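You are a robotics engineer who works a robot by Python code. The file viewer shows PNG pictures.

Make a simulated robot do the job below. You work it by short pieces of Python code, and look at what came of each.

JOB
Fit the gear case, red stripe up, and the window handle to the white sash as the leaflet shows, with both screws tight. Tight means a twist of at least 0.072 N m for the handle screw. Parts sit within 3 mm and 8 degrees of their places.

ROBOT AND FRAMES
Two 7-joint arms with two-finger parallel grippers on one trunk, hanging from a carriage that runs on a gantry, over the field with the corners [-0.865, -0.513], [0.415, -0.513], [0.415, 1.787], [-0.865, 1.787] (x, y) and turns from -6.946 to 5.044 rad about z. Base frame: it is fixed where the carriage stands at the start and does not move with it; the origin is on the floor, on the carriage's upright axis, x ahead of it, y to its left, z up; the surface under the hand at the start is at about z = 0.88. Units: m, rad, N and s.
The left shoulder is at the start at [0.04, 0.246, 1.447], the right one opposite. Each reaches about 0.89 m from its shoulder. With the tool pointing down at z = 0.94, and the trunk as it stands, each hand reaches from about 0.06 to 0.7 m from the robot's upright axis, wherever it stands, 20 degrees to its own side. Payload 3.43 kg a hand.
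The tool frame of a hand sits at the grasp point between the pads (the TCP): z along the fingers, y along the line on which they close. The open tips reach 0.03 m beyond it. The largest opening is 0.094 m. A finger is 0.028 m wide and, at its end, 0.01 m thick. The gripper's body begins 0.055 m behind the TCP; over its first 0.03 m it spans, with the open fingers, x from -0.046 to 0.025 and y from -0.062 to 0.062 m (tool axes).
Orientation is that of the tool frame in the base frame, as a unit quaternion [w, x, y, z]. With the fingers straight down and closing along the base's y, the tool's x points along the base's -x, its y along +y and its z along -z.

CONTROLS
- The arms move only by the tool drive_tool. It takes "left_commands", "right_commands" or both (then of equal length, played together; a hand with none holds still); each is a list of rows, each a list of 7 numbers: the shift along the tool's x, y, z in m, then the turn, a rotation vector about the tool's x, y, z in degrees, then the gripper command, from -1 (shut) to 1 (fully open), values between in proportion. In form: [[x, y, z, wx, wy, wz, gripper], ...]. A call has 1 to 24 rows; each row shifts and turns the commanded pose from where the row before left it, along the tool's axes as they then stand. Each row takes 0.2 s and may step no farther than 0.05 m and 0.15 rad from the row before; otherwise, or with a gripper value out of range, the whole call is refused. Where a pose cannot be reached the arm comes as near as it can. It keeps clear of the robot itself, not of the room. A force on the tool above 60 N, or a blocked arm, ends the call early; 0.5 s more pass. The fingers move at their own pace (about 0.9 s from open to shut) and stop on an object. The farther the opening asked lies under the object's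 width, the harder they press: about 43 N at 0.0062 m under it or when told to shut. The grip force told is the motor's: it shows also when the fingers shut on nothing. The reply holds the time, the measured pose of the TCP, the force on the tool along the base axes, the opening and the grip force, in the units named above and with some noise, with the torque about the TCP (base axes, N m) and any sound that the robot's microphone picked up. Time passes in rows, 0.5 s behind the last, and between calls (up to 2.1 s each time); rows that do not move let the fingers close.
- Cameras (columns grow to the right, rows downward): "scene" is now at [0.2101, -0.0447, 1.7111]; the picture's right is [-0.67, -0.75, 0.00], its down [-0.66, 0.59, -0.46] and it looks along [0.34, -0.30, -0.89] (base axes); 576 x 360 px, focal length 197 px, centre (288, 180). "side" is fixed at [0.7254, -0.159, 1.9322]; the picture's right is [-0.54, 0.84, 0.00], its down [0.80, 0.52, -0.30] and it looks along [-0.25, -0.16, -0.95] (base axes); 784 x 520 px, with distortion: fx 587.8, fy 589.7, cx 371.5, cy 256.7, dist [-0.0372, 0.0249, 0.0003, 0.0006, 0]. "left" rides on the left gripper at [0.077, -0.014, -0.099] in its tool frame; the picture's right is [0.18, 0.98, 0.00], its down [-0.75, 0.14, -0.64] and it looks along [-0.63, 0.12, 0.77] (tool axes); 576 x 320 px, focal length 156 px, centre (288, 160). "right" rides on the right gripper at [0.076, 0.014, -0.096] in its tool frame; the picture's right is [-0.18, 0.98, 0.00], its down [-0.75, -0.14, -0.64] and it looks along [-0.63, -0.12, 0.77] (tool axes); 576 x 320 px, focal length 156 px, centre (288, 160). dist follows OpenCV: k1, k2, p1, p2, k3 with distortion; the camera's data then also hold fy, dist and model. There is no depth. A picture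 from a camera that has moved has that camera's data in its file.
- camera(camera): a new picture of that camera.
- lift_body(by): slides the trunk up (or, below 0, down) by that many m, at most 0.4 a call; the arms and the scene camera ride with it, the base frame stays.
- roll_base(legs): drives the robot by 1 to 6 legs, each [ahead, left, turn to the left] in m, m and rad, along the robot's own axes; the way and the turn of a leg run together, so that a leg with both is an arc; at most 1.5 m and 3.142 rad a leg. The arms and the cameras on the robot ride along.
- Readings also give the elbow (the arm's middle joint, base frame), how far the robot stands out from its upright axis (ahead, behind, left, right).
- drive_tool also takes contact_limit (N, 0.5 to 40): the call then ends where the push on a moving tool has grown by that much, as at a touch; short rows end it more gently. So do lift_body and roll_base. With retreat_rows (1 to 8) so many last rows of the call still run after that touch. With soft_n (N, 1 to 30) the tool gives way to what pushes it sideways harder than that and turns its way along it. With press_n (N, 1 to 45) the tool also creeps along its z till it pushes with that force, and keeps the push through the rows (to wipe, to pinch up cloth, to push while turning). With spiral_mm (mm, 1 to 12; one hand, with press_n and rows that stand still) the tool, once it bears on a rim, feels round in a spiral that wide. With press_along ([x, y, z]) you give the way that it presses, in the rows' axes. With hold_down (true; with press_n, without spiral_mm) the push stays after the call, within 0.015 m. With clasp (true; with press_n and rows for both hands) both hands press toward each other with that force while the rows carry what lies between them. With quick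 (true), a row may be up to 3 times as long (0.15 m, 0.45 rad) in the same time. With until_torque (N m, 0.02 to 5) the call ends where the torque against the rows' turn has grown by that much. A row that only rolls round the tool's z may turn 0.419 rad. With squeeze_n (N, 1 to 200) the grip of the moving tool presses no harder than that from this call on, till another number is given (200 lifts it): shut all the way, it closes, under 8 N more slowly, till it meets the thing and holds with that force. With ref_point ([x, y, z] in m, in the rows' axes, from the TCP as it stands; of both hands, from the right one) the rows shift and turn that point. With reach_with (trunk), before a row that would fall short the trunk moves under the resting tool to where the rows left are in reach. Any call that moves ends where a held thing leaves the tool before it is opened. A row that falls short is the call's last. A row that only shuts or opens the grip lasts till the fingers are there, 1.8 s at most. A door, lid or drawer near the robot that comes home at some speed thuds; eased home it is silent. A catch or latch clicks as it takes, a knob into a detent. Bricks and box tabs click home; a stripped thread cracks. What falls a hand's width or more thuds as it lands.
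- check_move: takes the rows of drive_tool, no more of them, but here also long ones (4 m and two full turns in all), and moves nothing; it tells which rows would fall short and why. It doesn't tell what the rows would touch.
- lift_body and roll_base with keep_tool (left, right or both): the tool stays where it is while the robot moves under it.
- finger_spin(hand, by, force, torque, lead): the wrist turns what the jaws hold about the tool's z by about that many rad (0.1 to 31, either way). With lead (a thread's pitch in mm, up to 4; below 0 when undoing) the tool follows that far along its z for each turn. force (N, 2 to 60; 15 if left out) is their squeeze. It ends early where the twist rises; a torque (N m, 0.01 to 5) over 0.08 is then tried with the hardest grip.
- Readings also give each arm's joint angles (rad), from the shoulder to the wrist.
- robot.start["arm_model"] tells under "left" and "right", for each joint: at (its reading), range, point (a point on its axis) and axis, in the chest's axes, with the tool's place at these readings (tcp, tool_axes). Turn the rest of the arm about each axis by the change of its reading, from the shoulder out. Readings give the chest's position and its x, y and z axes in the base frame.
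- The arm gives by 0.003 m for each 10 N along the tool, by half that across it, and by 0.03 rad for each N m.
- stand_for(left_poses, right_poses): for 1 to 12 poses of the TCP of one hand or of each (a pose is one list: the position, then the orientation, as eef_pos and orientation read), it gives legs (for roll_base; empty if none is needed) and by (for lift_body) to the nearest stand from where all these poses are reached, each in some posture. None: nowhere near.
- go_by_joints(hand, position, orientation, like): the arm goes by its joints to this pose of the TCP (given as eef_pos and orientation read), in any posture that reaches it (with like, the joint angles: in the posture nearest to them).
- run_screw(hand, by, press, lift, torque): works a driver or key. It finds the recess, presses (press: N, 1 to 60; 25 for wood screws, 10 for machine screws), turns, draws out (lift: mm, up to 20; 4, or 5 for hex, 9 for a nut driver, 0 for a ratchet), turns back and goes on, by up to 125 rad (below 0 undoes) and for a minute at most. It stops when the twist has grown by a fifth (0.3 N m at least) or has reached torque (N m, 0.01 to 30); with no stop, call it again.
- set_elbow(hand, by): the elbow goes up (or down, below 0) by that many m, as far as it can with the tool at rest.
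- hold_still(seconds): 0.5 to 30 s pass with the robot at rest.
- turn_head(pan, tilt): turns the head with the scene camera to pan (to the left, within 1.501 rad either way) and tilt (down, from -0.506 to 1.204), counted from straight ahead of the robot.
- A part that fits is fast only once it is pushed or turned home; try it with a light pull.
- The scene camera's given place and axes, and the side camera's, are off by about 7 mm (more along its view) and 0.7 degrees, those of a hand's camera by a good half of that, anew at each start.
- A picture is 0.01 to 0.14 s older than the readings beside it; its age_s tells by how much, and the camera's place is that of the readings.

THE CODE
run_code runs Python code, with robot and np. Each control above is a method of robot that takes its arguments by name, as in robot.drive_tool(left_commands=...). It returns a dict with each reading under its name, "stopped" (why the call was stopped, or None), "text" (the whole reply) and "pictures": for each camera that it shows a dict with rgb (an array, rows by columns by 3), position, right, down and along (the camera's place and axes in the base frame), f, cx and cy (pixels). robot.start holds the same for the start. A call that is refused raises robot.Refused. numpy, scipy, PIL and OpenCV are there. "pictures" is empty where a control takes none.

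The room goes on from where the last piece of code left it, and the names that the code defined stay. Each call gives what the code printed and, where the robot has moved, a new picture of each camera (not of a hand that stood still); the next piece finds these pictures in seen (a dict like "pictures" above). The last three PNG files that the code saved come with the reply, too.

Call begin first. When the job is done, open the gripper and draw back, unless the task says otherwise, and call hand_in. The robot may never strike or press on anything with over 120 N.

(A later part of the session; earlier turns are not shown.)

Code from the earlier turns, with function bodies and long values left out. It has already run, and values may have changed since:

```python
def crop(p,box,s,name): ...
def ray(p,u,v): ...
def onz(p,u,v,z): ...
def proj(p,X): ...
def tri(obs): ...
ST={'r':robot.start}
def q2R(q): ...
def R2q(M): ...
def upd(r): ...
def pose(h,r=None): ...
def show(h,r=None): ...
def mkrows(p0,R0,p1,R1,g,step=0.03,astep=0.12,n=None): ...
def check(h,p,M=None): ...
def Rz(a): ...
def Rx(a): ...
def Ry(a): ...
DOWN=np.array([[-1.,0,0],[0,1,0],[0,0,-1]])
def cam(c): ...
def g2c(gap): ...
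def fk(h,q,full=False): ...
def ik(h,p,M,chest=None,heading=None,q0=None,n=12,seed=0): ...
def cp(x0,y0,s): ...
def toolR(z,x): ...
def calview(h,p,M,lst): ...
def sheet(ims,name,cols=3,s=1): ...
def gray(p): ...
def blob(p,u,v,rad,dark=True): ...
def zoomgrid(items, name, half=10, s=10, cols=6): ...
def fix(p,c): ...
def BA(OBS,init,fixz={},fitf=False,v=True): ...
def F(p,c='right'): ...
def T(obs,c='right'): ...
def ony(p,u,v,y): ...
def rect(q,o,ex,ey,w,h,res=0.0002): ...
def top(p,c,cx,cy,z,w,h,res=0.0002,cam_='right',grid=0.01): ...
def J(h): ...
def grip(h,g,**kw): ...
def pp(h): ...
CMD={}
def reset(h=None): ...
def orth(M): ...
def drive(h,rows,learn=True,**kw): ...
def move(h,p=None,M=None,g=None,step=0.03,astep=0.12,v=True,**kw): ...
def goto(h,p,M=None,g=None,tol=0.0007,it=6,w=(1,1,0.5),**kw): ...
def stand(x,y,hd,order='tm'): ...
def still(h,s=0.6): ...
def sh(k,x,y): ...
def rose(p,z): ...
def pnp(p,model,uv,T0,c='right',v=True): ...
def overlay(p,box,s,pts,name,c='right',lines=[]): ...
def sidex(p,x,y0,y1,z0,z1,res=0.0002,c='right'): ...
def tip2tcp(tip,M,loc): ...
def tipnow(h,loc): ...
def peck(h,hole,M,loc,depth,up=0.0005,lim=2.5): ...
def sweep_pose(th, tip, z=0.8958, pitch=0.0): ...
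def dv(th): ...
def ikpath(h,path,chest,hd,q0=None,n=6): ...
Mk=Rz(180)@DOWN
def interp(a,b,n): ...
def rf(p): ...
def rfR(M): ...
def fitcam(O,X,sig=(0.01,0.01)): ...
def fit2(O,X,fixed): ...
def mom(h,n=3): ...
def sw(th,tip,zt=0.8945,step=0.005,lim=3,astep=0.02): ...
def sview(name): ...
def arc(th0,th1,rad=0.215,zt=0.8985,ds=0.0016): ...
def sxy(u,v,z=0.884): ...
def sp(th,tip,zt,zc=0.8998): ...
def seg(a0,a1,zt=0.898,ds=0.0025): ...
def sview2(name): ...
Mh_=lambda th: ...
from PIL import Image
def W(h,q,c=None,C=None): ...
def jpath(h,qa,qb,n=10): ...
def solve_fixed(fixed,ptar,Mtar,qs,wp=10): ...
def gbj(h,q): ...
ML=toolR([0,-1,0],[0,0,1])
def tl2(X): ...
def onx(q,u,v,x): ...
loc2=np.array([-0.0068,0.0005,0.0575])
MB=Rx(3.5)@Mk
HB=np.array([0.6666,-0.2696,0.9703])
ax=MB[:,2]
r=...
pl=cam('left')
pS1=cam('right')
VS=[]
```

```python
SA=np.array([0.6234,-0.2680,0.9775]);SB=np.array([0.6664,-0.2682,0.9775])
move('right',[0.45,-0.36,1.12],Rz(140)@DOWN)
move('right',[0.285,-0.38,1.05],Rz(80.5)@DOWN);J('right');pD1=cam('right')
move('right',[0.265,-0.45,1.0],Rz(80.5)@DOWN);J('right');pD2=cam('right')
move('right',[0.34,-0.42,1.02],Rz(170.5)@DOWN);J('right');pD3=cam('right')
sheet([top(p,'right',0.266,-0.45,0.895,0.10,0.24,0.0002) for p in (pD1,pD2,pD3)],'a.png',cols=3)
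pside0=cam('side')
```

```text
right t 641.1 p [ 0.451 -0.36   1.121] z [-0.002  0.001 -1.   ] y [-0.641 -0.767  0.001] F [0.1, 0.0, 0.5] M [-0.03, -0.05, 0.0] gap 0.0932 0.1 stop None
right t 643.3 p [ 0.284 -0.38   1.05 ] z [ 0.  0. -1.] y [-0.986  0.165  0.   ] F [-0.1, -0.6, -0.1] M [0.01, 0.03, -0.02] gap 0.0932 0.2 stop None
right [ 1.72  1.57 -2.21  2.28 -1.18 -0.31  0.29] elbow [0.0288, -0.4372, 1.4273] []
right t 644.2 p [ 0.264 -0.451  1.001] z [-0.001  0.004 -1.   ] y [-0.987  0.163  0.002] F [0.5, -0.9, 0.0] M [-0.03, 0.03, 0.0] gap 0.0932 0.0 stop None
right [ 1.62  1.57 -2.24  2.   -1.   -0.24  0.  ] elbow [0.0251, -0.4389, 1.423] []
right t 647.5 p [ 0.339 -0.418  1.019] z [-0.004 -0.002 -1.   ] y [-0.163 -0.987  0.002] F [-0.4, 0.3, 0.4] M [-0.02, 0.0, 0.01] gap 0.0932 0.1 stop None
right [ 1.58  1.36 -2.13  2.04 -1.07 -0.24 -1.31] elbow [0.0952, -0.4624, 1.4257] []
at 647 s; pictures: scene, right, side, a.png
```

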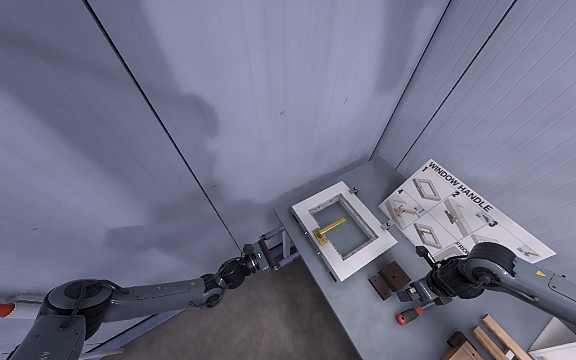

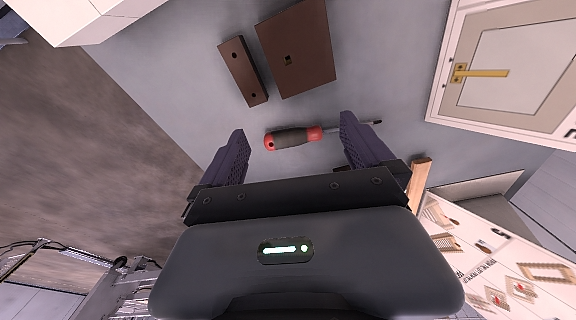

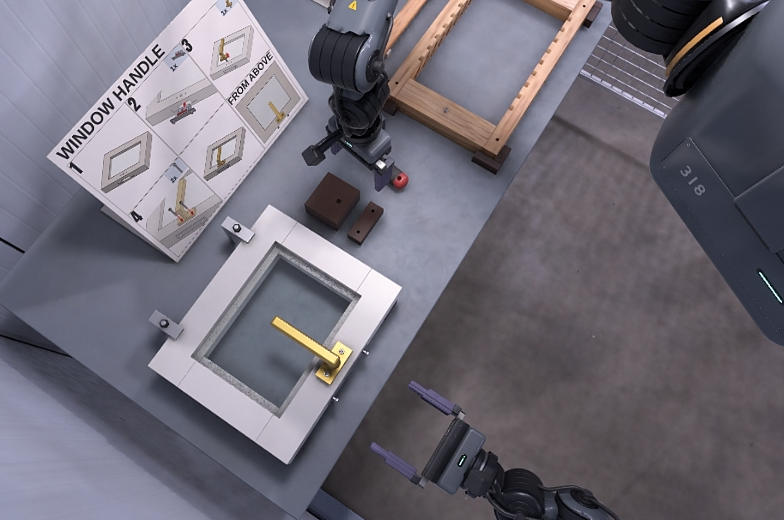

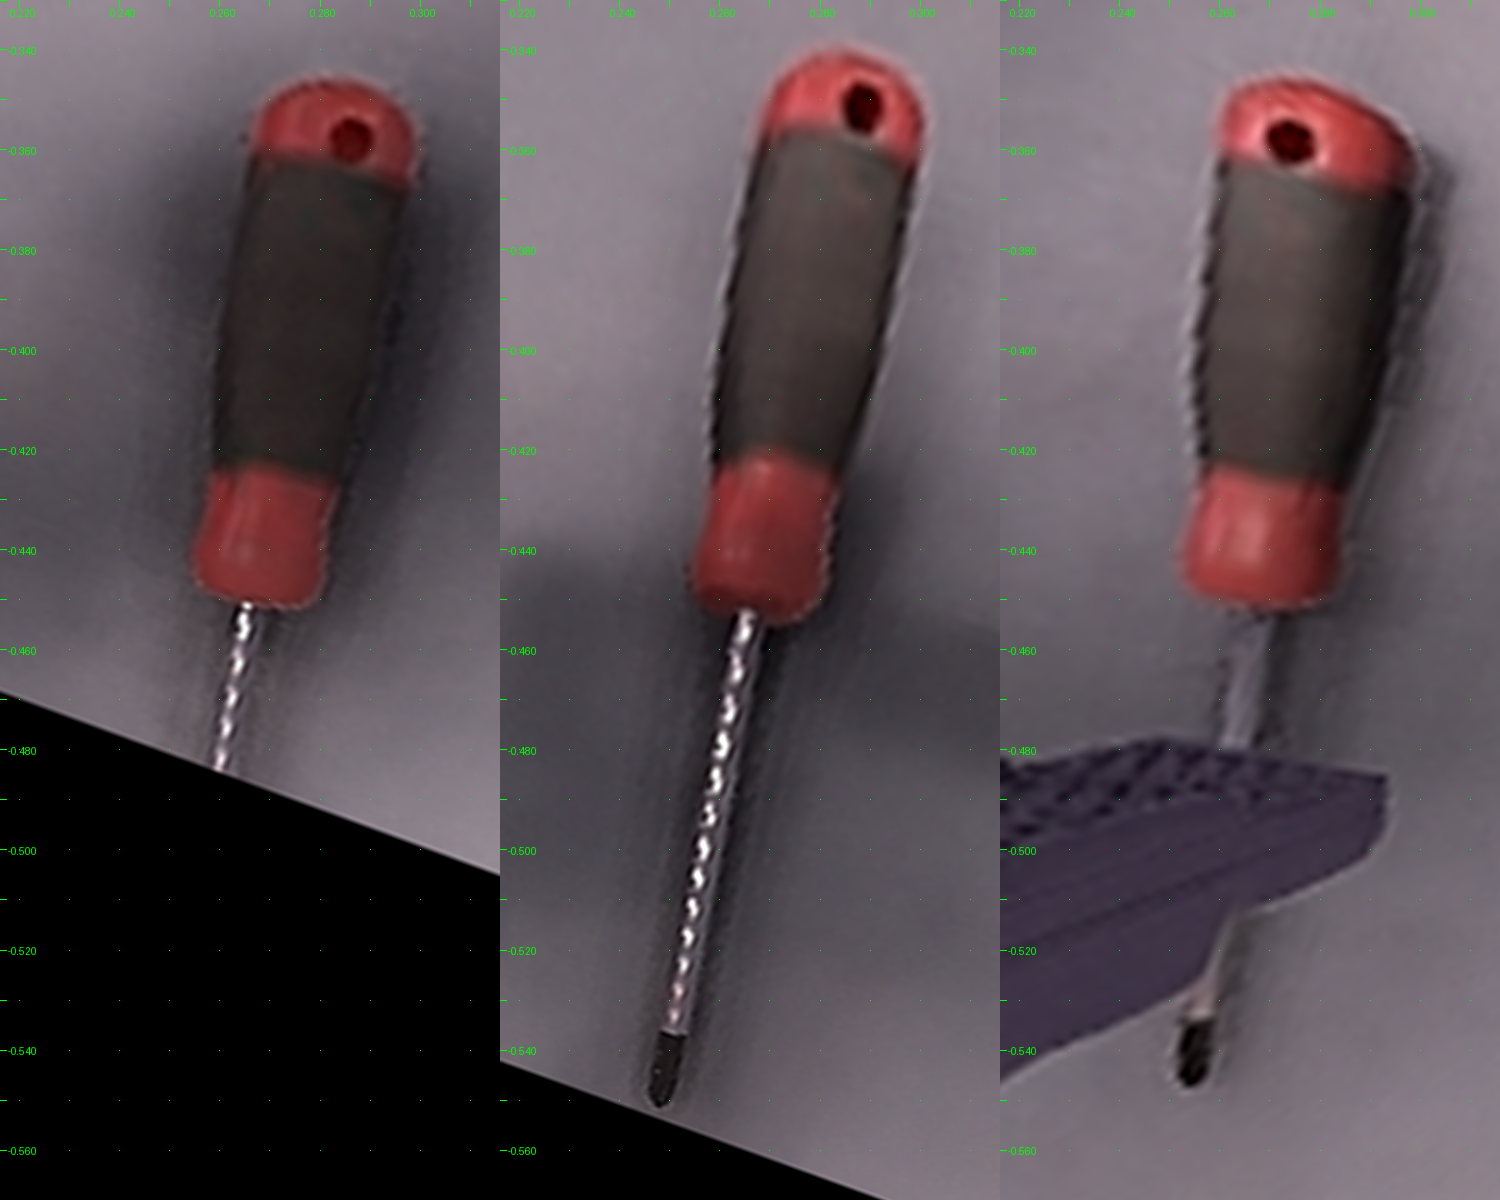

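```python
BUTT=np.array([0.2835,-0.3462,0.8975]);TIPD=np.array([0.2487,-0.5510,0.8862]);dD=(TIPD-BUTT)/np.linalg.norm(TIPD-BUTT);print(dD,np.linalg.norm(TIPD-BUTT))
yawD=np.degrees(np.arctan2(-dD[0],-dD[1]));print(yawD)
MP=Rz(270-yawD)@DOWN;print(MP)
PG=BUTT+dD*0.072;print(PG)
for (cx_,cy_,hd,cz) in [(0.20,0.08,-70,1.40),(0.20,0.10,-80,1.40),(0.15,0.08,-70,1.40),(0.22,0.05,-60,1.40)]:
    ch=[cx_,cy_,cz];print('---',ch,hd)
    for nm,h,p_,M_,q_ in [('pick','left',[PG[0],PG[1],0.913],MP,[1.4,0.3,-2,1.2,-1.1,0,2]),('hov','left',[PG[0],PG[1],1.08],MP,[1.8,0.5,-2,1.8,-1.1,0,2]),('hoL','left',[0.36,-0.26,1.10],Rz(-20)@ML,[0.9,0.4,-2,1.6,0.7,0,-2.2]),('hoR','right',[0.355,-0.275,1.15],Rz(160)@DOWN,[1.9,0.4,-2.1,1.8,-1.1,0.2,-0.8])]:
        o=ik(h,p_,M_,chest=ch,heading=hd,q0=q_,n=1)
        print(nm,[(round(a,2),b.round(2).tolist(),c.round(2).tolist()) for a,b,c in o[:2]])
```

```text
[-0.167 -0.984 -0.054] 0.20804271196078947
9.64369475671752
[[ 0.168  0.986  0.   ]
 [ 0.986 -0.168  0.   ]
 [ 0.     0.    -1.   ]]
[ 0.271 -0.417  0.894]
--- [0.2, 0.08, 1.4] -70
pick [(np.float64(0.11), [0.84, -0.29, -0.77, 0.6, -1.2, -1.16, 1.38], [0.42, -0.15, 1.2])]
hov [(np.float64(0.18), [1.7, -0.22, -1.99, 1.14, -1.21, 0.3, 2.44], [0.46, -0.21, 1.43])]
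hoL [(np.float64(0.28), [0.36, 0.85, -1.52, 2.21, 0.76, -0.15, -2.72], [0.69, 0.12, 1.17])]
hoR [(np.float64(0.41), [2.03, 0.06, -2.0, 1.89, -1.05, 0.31, -0.63], [0.1, -0.33, 1.54])]
--- [0.2, 0.1, 1.4] -80
pick [(np.float64(0.24), [1.22, -0.09, -1.76, 0.81, -1.22, -0.15, 2.13], [0.44, -0.22, 1.28])]
hov [(np.float64(0.27), [1.72, -0.01, -2.0, 1.27, -1.2, 0.27, 2.53], [0.48, -0.23, 1.44])]
hoL [(np.float64(0.23), [0.18, 0.92, -1.36, 2.24, 0.85, -0.13, -2.77], [0.7, 0.1, 1.17])]
hoR [(np.float64(0.29), [2.0, -0.11, -1.98, 1.68, -1.07, 0.38, -0.82], [0.08, -0.27, 1.53])]
--- [0.15, 0.08, 1.4] -70
pick [(np.float64(0.22), [1.21, -0.18, -1.75, 0.73, -1.23, -0.16, 1.97], [0.41, -0.19, 1.28])]
hov [(np.float64(0.28), [1.72, -0.1, -2.01, 1.23, -1.19, 0.29, 2.41], [0.45, -0.21, 1.44])]
hoL [(np.float64(0.31), [0.35, 0.98, -1.44, 2.21, 0.7, -0.08, -2.6], [0.67, 0.14, 1.2])]
hoR [(np.float64(0.33), [2.0, -0.07, -1.99, 1.7, -1.07, 0.37, -0.67], [0.09, -0.32, 1.53])]
--- [0.22, 0.05, 1.4] -60
pick []
hov []
hoL [(np.float64(0.26), [0.46, 0.74, -1.65, 2.18, 0.7, -0.16, -2.74], [0.69, 0.14, 1.16])]
hoR [(np.float64(0.36), [2.05, 0.26, -2.01, 2.16, -1.06, 0.23, -0.41], [0.13, -0.4, 1.54])]
at 647 s; pictures: none, as the robot has not moved
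```

```python
move('right',[0.466,-0.342,1.20],Rz(180)@DOWN);J('right')
move('left',[0.66,-0.08,1.10],Rx(-45)@Rz(90)@DOWN);J('left')
move('left',[0.68,0.0,1.15],Rz(90)@DOWN);J('left')
move('left',[0.68,0.0,1.15],Rz(200)@DOWN);J('left')
stand(0.15,0.05,np.radians(-80),order='mt')
upd(robot.lift_body(by=-0.045));reset();show('left');show('right');print(ST['r']['chest position'])
move('left',[0.33,-0.39,1.10],Rz(205)@DOWN,g=g2c(0.06));J('left')
move('left',[PG[0],PG[1],1.02],MP);J('left')
pl=cam('left');Image.fromarray(top(pl,'left',0.266,-0.42,0.895,0.10,0.16,0.0002)).save('a.png')
```

```text
right t 649.6 p [ 0.466 -0.341  1.199] z [-0.004 -0.004 -1.   ] y [-0.004 -1.     0.004] F [-0.4, -1.0, 1.2] M [0.03, 0.0, 0.01] gap 0.0932 0.1 stop None
right [ 2.07  0.96 -2.09  2.17 -1.34  0.17 -0.94] elbow [0.2106, -0.4575, 1.5289] []
left t 651.5 p [ 0.661 -0.079  1.1  ] z [ 0.003 -0.706 -0.708] y [-1.    -0.002 -0.002] F [0.1, -0.8, -0.6] M [0.0, 0.02, -0.02] gap 0.0937 0.1 stop None
left [ 1.51  0.78 -2.06  2.11 -0.29 -0.37 -1.64] elbow [0.7514, 0.3558, 1.4109] []
left t 653.3 p [ 0.679 -0.     1.15 ] z [ 0. -0. -1.] y [-1.    -0.003  0.   ] F [0.7, 1.0, 0.1] M [0.0, 0.0, 0.0] gap 0.0937 0.1 stop None
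left [ 1.91  0.47 -2.06  2.02 -1.15  0.13 -1.11] elbow [0.7445, 0.2559, 1.5292] []
left t 657.0 p [ 0.68  -0.001  1.15 ] z [-0.002 -0.002 -1.   ] y [ 0.341 -0.94   0.002] F [-1.3, 0.1, 0.9] M [-0.02, 0.01, 0.01] gap 0.0937 0.0 stop None
left [ 1.81  0.5  -1.95  2.   -1.24  0.08  0.77] elbow [0.7513, 0.2604, 1.5052] []
stand [0.1499, 0.0536, -1.413] None [0.1501, 0.0531, 1.4441]
left t 661.6 p [ 0.336 -0.337  1.105] z [-0.002 -0.001 -1.   ] y [-0.517 -0.856  0.002] F [0.1, -0.6, 0.3] M [-0.02, -0.02, 0.01] gap 0.0937 0.1 stop None
right t 661.6 p [-0.065 -0.384  1.154] z [-0.004 -0.    -1.   ] y [-0.778 -0.628  0.004] F [-0.3, -0.3, 0.6] M [0.02, -0.02, 0.0] gap 0.0932 0.1 stop None
[0.1502, 0.0531, 1.3996]
left t 663.7 p [ 0.33  -0.39   1.099] z [-0.003  0.003 -1.   ] y [ 0.424 -0.906 -0.004] F [0.4, -0.1, 0.5] M [-0.02, -0.02, 0.0] gap 0.0599 0.0 stop None
left [ 1.79  0.41 -1.98  1.78 -1.22  0.14  1.63] elbow [0.557, -0.242, 1.4583] []
left t 666.1 p [ 0.272 -0.416  1.019] z [ 0.004  0.001 -1.   ] y [ 0.985 -0.17   0.004] F [-0.5, -0.1, -0.3] M [0.01, 0.0, -0.02] gap 0.0599 0.0 stop None
left [ 1.55  0.21 -1.92  1.49 -1.22  0.01  2.52] elbow [0.4976, -0.2715, 1.3848] []
at 666 s; pictures: scene, right, left, side, a.png
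```

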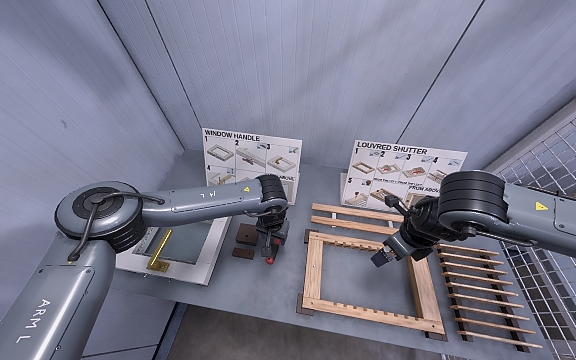

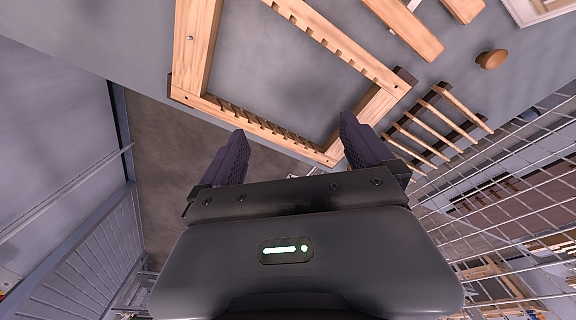

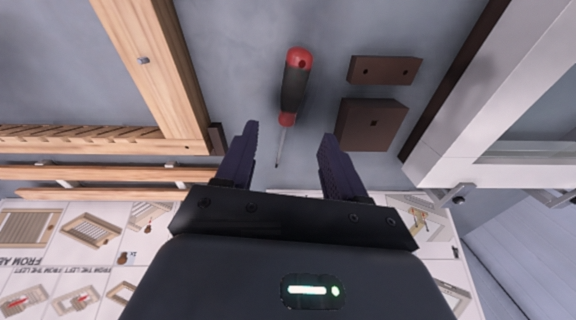

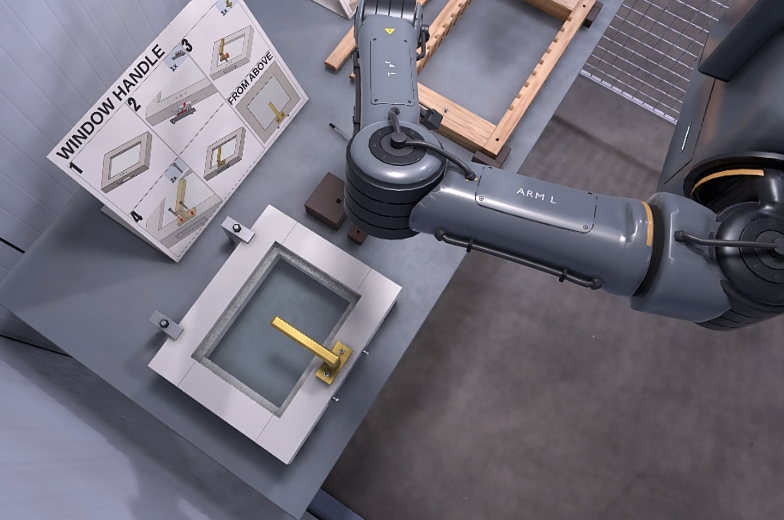

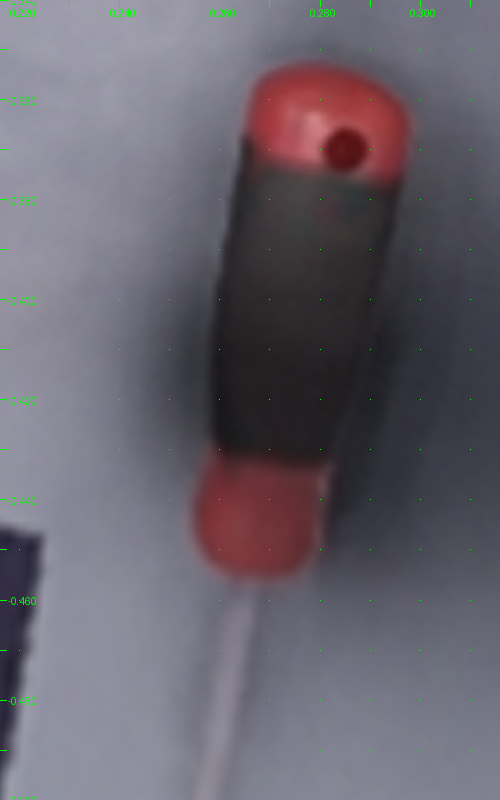

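```python
BUTT=np.array([0.2823,-0.3512,0.8973])
PG=np.array([0.2712,-0.420,0.9135])
move('left',[PG[0],PG[1],0.95],MP,step=0.015)
goto('left',PG,MP,step=0.005,contact_limit=4,tol=0.001)
pl=cam('left');crop(pl,(200,20,400,200),5,'a.png')
grip('left',-1,squeeze_n=200);still('left')
PGD=pose('left');print(PGD)
pl=cam('left');crop(pl,(200,20,400,200),5,'b.png');plD0=pl
```

```text
left t 667.6 p [ 0.271 -0.42   0.949] z [ 0.002  0.001 -1.   ] y [ 0.985 -0.17   0.001] F [0.0, 0.2, -0.1] M [0.01, 0.01, 0.03] gap 0.0599 0.1 stop None
left t 671.7 p [ 0.271 -0.42   0.914] z [ 0.004  0.001 -1.   ] y [ 0.986 -0.165  0.004] F [-1.3, -0.9, 0.5] M [-0.01, -0.02, -0.01] gap 0.0599 0.1 stop None
left t 672.7 p [ 0.271 -0.42   0.914] z [-0.003  0.    -1.   ] y [ 0.987 -0.163 -0.003] F [0.6, 0.6, 2.6] M [-0.01, 0.04, -0.01] gap 0.0304 42.9 stop None
left t 673.3 p [ 0.271 -0.42   0.914] z [-0.003  0.    -1.   ] y [ 0.987 -0.163 -0.003] F [0.3, 1.9, 2.8] M [-0.01, -0.04, -0.02] gap 0.0304 42.7 stop None
(array([ 0.271, -0.42 ,  0.914]), array([[ 0.163,  0.987, -0.003],
       [ 0.987, -0.163,  0.   ],
       [-0.   , -0.003, -1.   ]]))
at 673 s; pictures: scene, left, side, a.png, b.png
```

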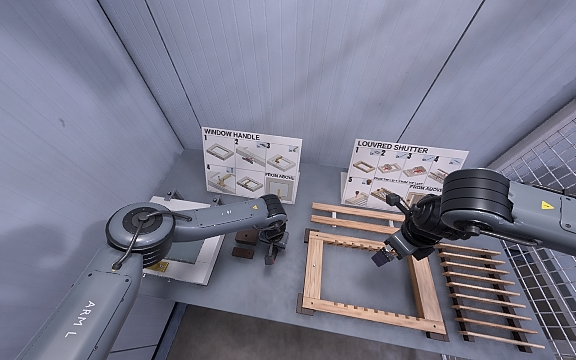

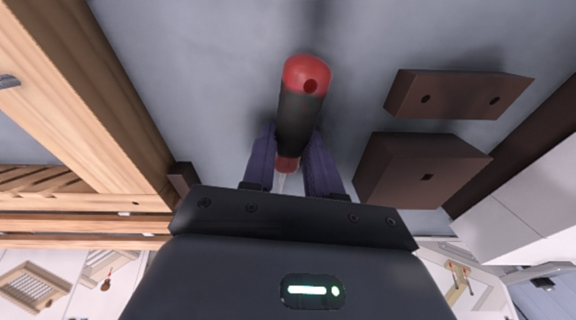

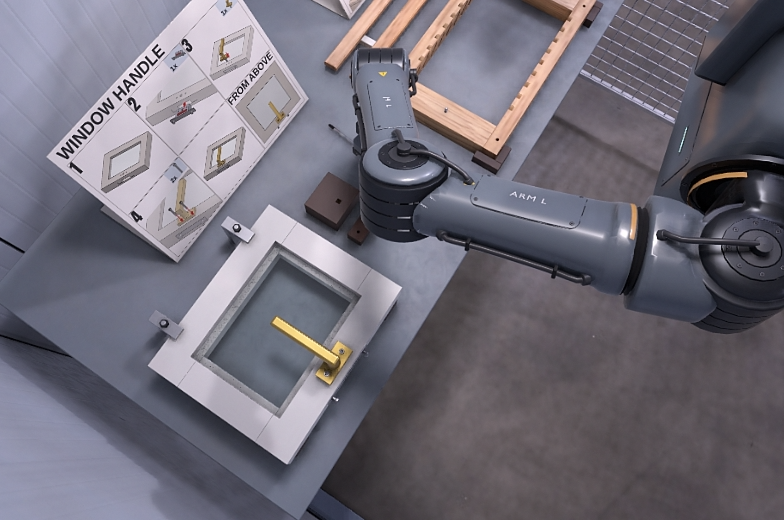

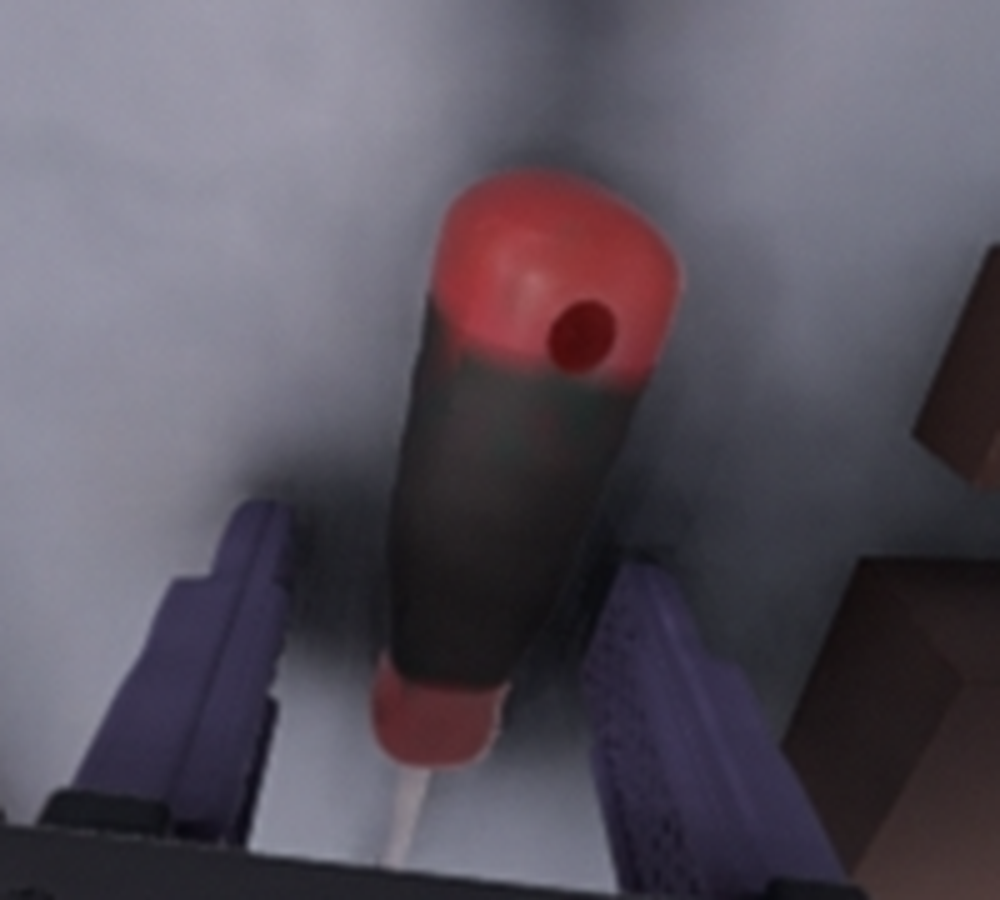

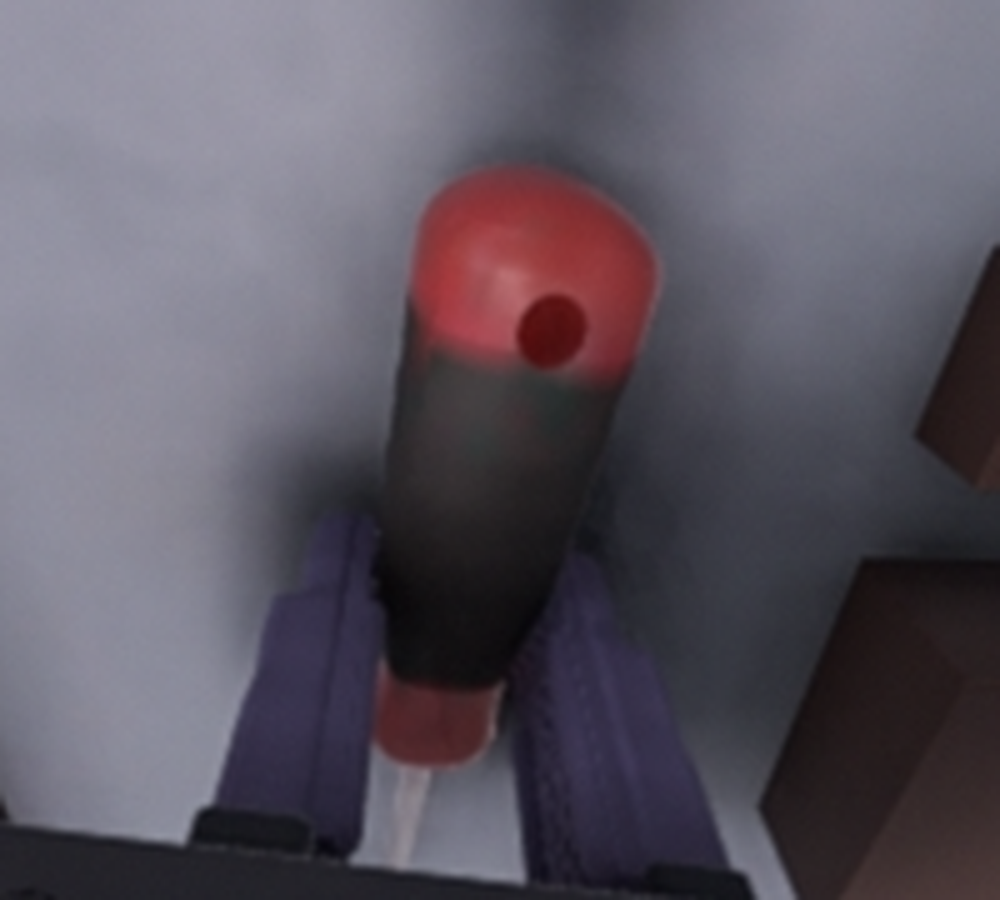

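```python
move('left',[PG[0],PG[1],0.93],MP,step=0.004)
pl=cam('left');crop(pl,(200,20,400,200),5,'a.png')
move('left',[PG[0],PG[1],1.0],MP,step=0.015)
if ST['r']['left_finger_gap']>0.028:
    move('left',[0.32,-0.36,1.08],Rz(200)@DOWN,step=0.02,astep=0.09);J('left')
    move('left',[0.34,-0.34,1.09],Rz(135)@DOWN,step=0.02,astep=0.09);J('left')
    move('left',[0.35,-0.33,1.10],Rz(70)@DOWN,step=0.02,astep=0.09);J('left')
pl=cam('left');crop(pl,(200,20,400,200),5,'b.png')
```

```text
left t 674.6 p [ 0.273 -0.421  0.932] z [-0.003  0.    -1.   ] y [ 0.987 -0.163 -0.003] F [0.4, 0.4, -0.3] M [0.02, -0.01, -0.01] gap 0.0304 43.2 stop None
left t 676.0 p [ 0.271 -0.418  1.001] z [-0.004 -0.001 -1.   ] y [ 0.987 -0.163 -0.004] F [-1.1, -0.7, -0.7] M [0.05, -0.01, -0.02] gap 0.0304 43.3 stop None
left t 678.7 p [ 0.32  -0.362  1.08 ] z [ 0.001 -0.004 -1.   ] y [ 0.341 -0.94   0.004] F [-0.1, 0.0, -1.3] M [0.01, -0.03, 0.01] gap 0.0304 43.0 stop None
left [ 1.78  0.42 -2.    1.89 -1.18  0.08  1.63] elbow [0.5578, -0.2395, 1.4516] []
left t 681.6 p [ 0.341 -0.34   1.09 ] z [ 0.    -0.004 -1.   ] y [-0.707 -0.707  0.003] F [0.5, -0.4, -0.4] M [-0.02, -0.04, 0.03] gap 0.0304 42.8 stop None
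left [ 1.9   0.46 -2.12  2.   -1.09  0.11  0.55] elbow [0.5693, -0.2263, 1.4876] []
left t 684.6 p [ 0.35  -0.328  1.102] z [-0.002 -0.004 -1.   ] y [-0.939  0.343  0.001] F [-0.4, -0.5, -0.4] M [0.0, 0.0, 0.01] gap 0.0304 42.9 stop None
left [ 2.02  0.45 -2.23  2.07 -1.    0.16 -0.55] elbow [0.5696, -0.2155, 1.5149] []
at 685 s; pictures: scene, left, side, a.png, b.png
```

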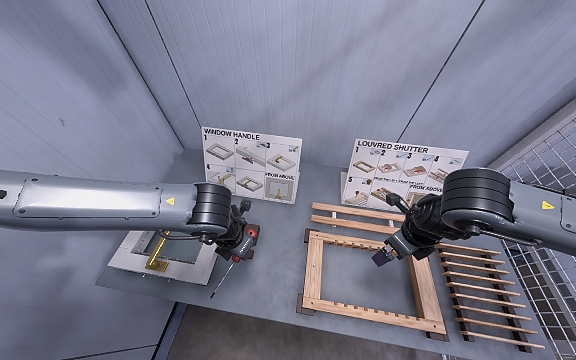

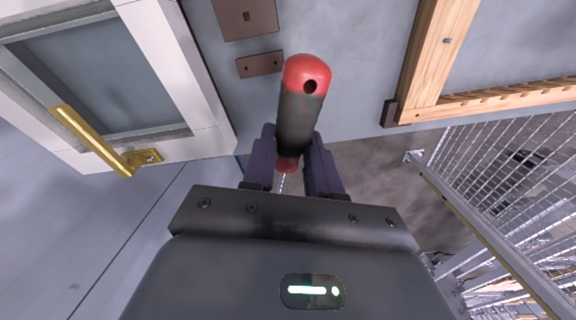

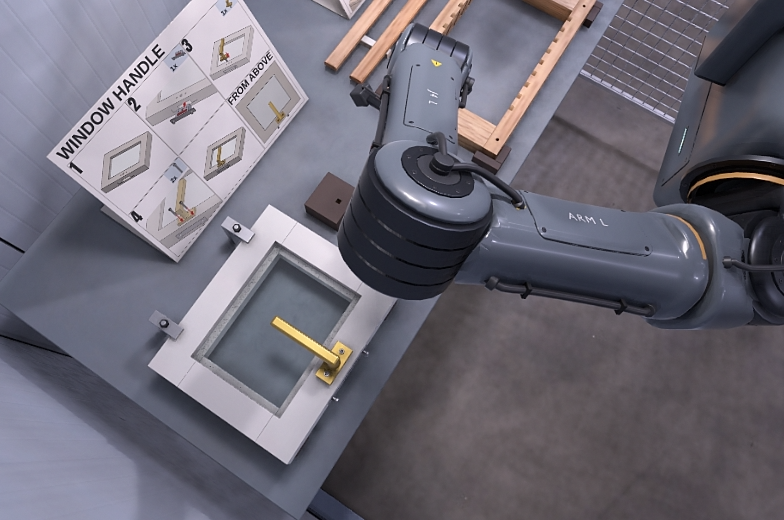

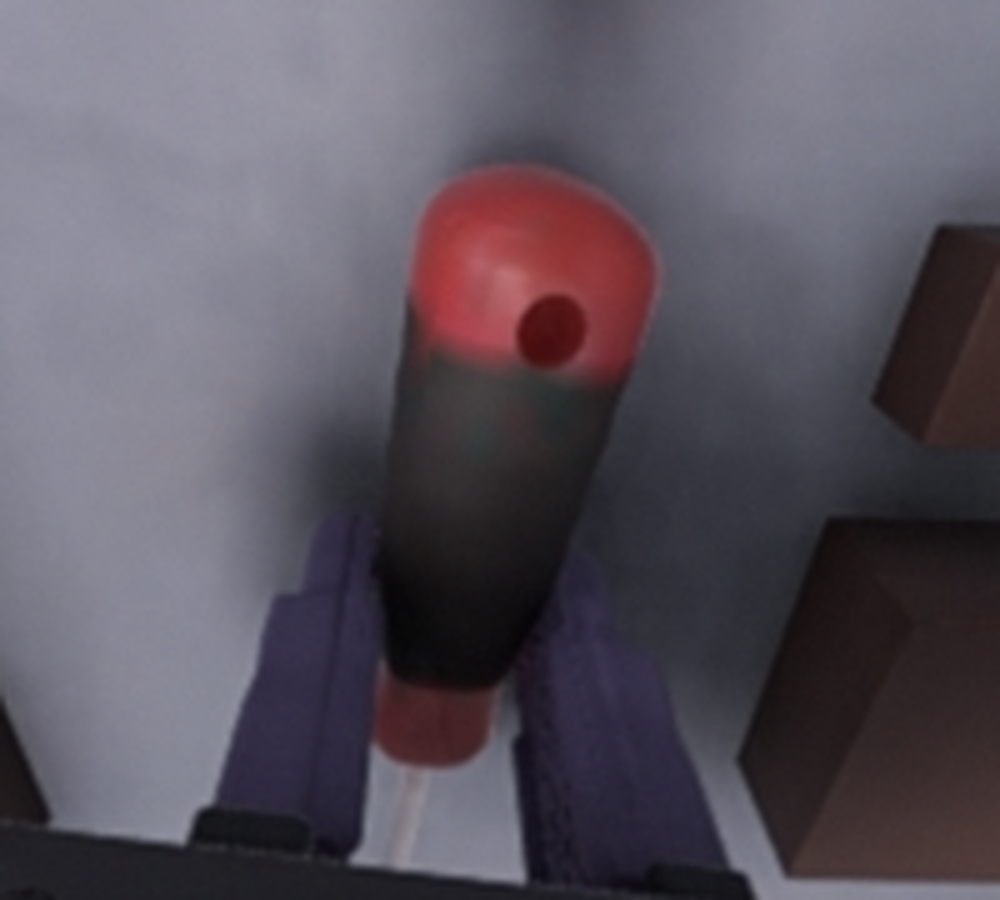

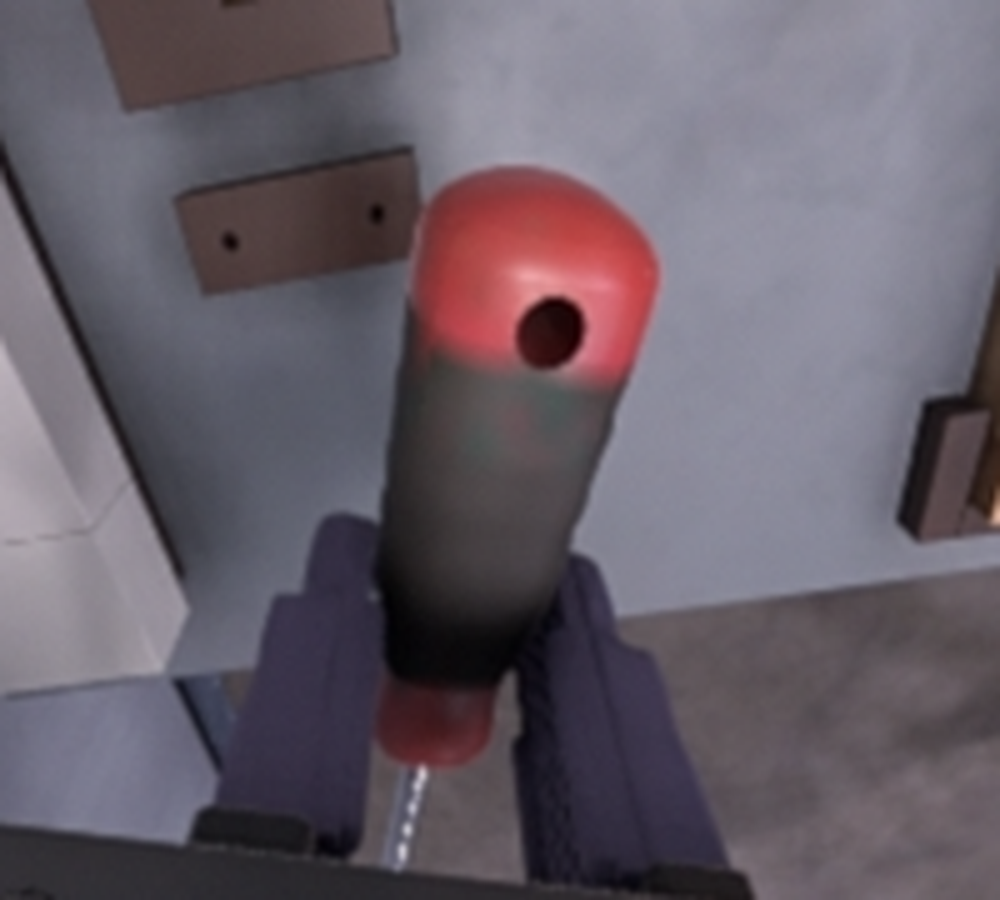

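```python
upd(robot.lift_body(by=0.04));reset()
MHD=Rz(-20)@ML@Ry(-3.1)
move('left',[0.355,-0.30,1.12],Rz(-20)@Rx(-45)@Rz(90)@DOWN,step=0.02,astep=0.09);J('left')
move('left',[0.36,-0.27,1.10],MHD,step=0.02,astep=0.09);J('left')
bl=np.array([0.0697,0,0.0167]);tdl=np.array([-0.133,0,0.0278])
Bw=tipnow('left',bl);Tw=tipnow('left',tdl);print(Bw,Tw)
# right camera views from the -x side
MR1=Rz(-20)@DOWN
move('right',[0.10,-0.33,1.22],Rz(70)@DOWN);J('right')
MV1=Rz(-20)@Ry(-35)@DOWN
print(MV1[:,2])
move('right',[0.20,-0.24,1.13],MV1);J('right')
pV1=cam('right')
overlay(pV1,(150,0,450,200),4,[Bw,Tw],'a.png')
```

```text
left t 687.7 p [ 0.355 -0.301  1.121] z [-0.244 -0.66  -0.711] y [-0.938  0.345  0.001] F [0.7, 0.2, -1.2] M [-0.02, -0.01, 0.0] gap 0.0309 43.0 stop None
left [ 1.56  1.08 -2.18  2.47 -0.27 -0.87 -1.37] elbow [0.7101, -0.0826, 1.4128] []
left t 689.9 p [ 0.361 -0.27   1.1  ] z [-0.342 -0.938 -0.057] y [-0.939  0.343  0.002] F [-0.7, -0.2, -0.3] M [0.05, 0.0, 0.01] gap 0.0309 42.8 stop None
left [ 0.65  1.04 -2.07  2.21  1.22 -0.09 -2.6 ] elbow [0.6934, -0.0087, 1.2695] []
[ 0.354 -0.29   1.168] [ 0.353 -0.289  0.965]
right t 692.1 p [ 0.102 -0.329  1.219] z [-0.003 -0.002 -1.   ] y [-0.939  0.344  0.002] F [-0.7, 0.5, 0.0] M [-0.04, 0.02, 0.01] gap 0.0932 0.0 stop None
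right [ 2.07  0.49 -1.95  2.2  -1.21  0.27  0.62] elbow [-0.1726, -0.3227, 1.5741] []
[ 0.539 -0.196 -0.819]
right t 695.2 p [ 0.2   -0.239  1.131] z [ 0.542 -0.196 -0.817] y [0.341 0.94  0.001] F [0.6, 0.0, -0.1] M [0.02, -0.02, 0.03] gap 0.0932 0.1 stop None
right [ 1.55  0.53 -1.92  2.44 -0.81 -0.69  2.13] elbow [-0.1824, -0.3526, 1.4177] []
at 695 s; pictures: scene, right, left, side, a.png
```

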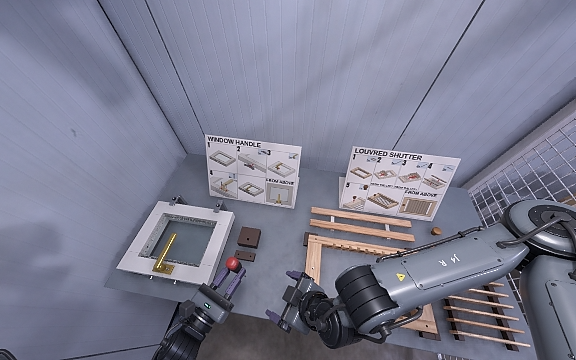

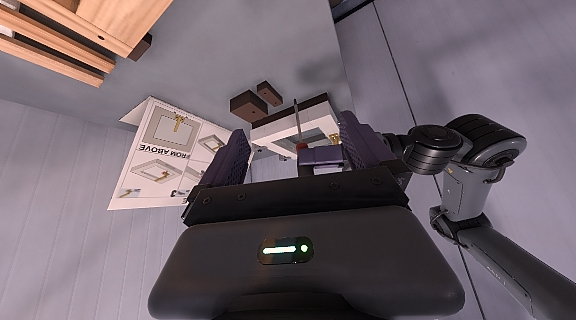

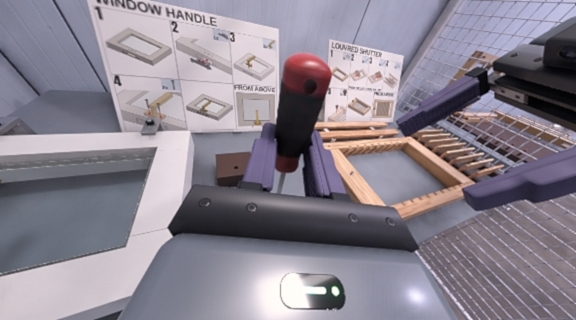

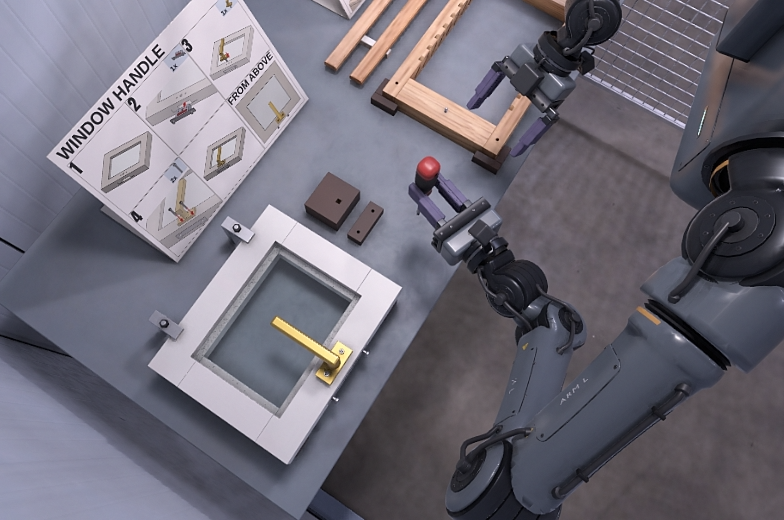

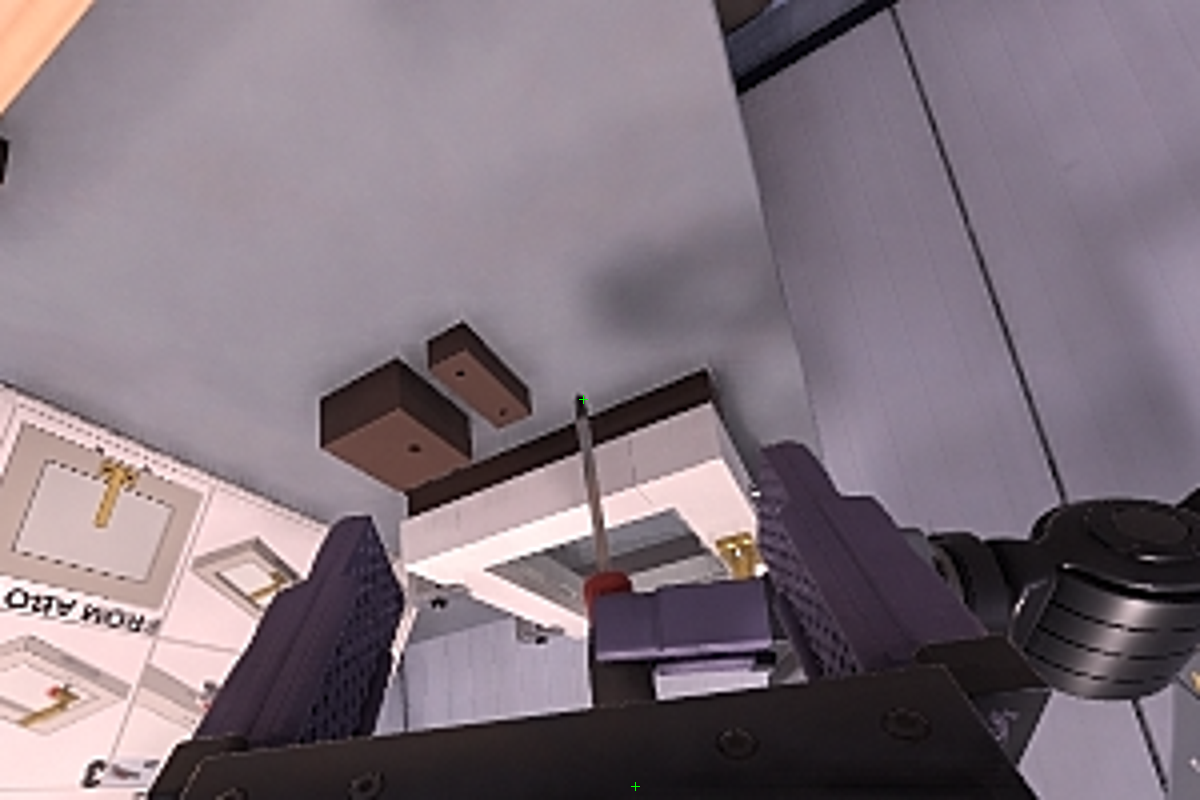

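```python
move('right',[0.24,-0.25,1.24],MR1,g=g2c(0.055));J('right')
pV2=cam('right')
move('right',Bw+[0,0,0.05],MR1);J('right')
pV3=cam('right')
def ring(c,r,n=8): return [c+r*np.array([np.cos(a),np.sin(a),0]) for a in np.linspace(0,2*np.pi,n,endpoint=False)]
Bw=tipnow('left',bl);Tw=tipnow('left',tdl)
overlay(pV2,(240,80,360,200),8,[Bw,Tw]+ring(Bw-[0,0,0.015],0.0162)+ring(Bw-[0,0,0.095],0.013),'a.png')
overlay(pV3,(240,50,360,170),8,[Bw,Tw]+ring(Bw-[0,0,0.015],0.0162)+ring(Bw-[0,0,0.095],0.013),'b.png')
```

```text
right t 697.0 p [ 0.24  -0.249  1.24 ] z [ 0.007  0.005 -1.   ] y [0.344 0.939 0.007] F [0.1, 0.0, 0.2] M [0.03, -0.02, -0.01] gap 0.0545 0.1 stop None
right [ 2.04  0.07 -1.74  2.06 -1.22  0.34  2.52] elbow [-0.032, -0.3279, 1.5818] []
right t 698.6 p [ 0.355 -0.288  1.218] z [-0.004  0.003 -1.   ] y [0.344 0.939 0.001] F [0.0, 0.7, -0.1] M [-0.01, -0.02, -0.01] gap 0.0545 0.0 stop None
right [ 2.   -0.25 -1.84  1.54 -1.2   0.42  2.33] elbow [0.0726, -0.3011, 1.5585] []
at 699 s; pictures: scene, right, side, a.png, b.png
```

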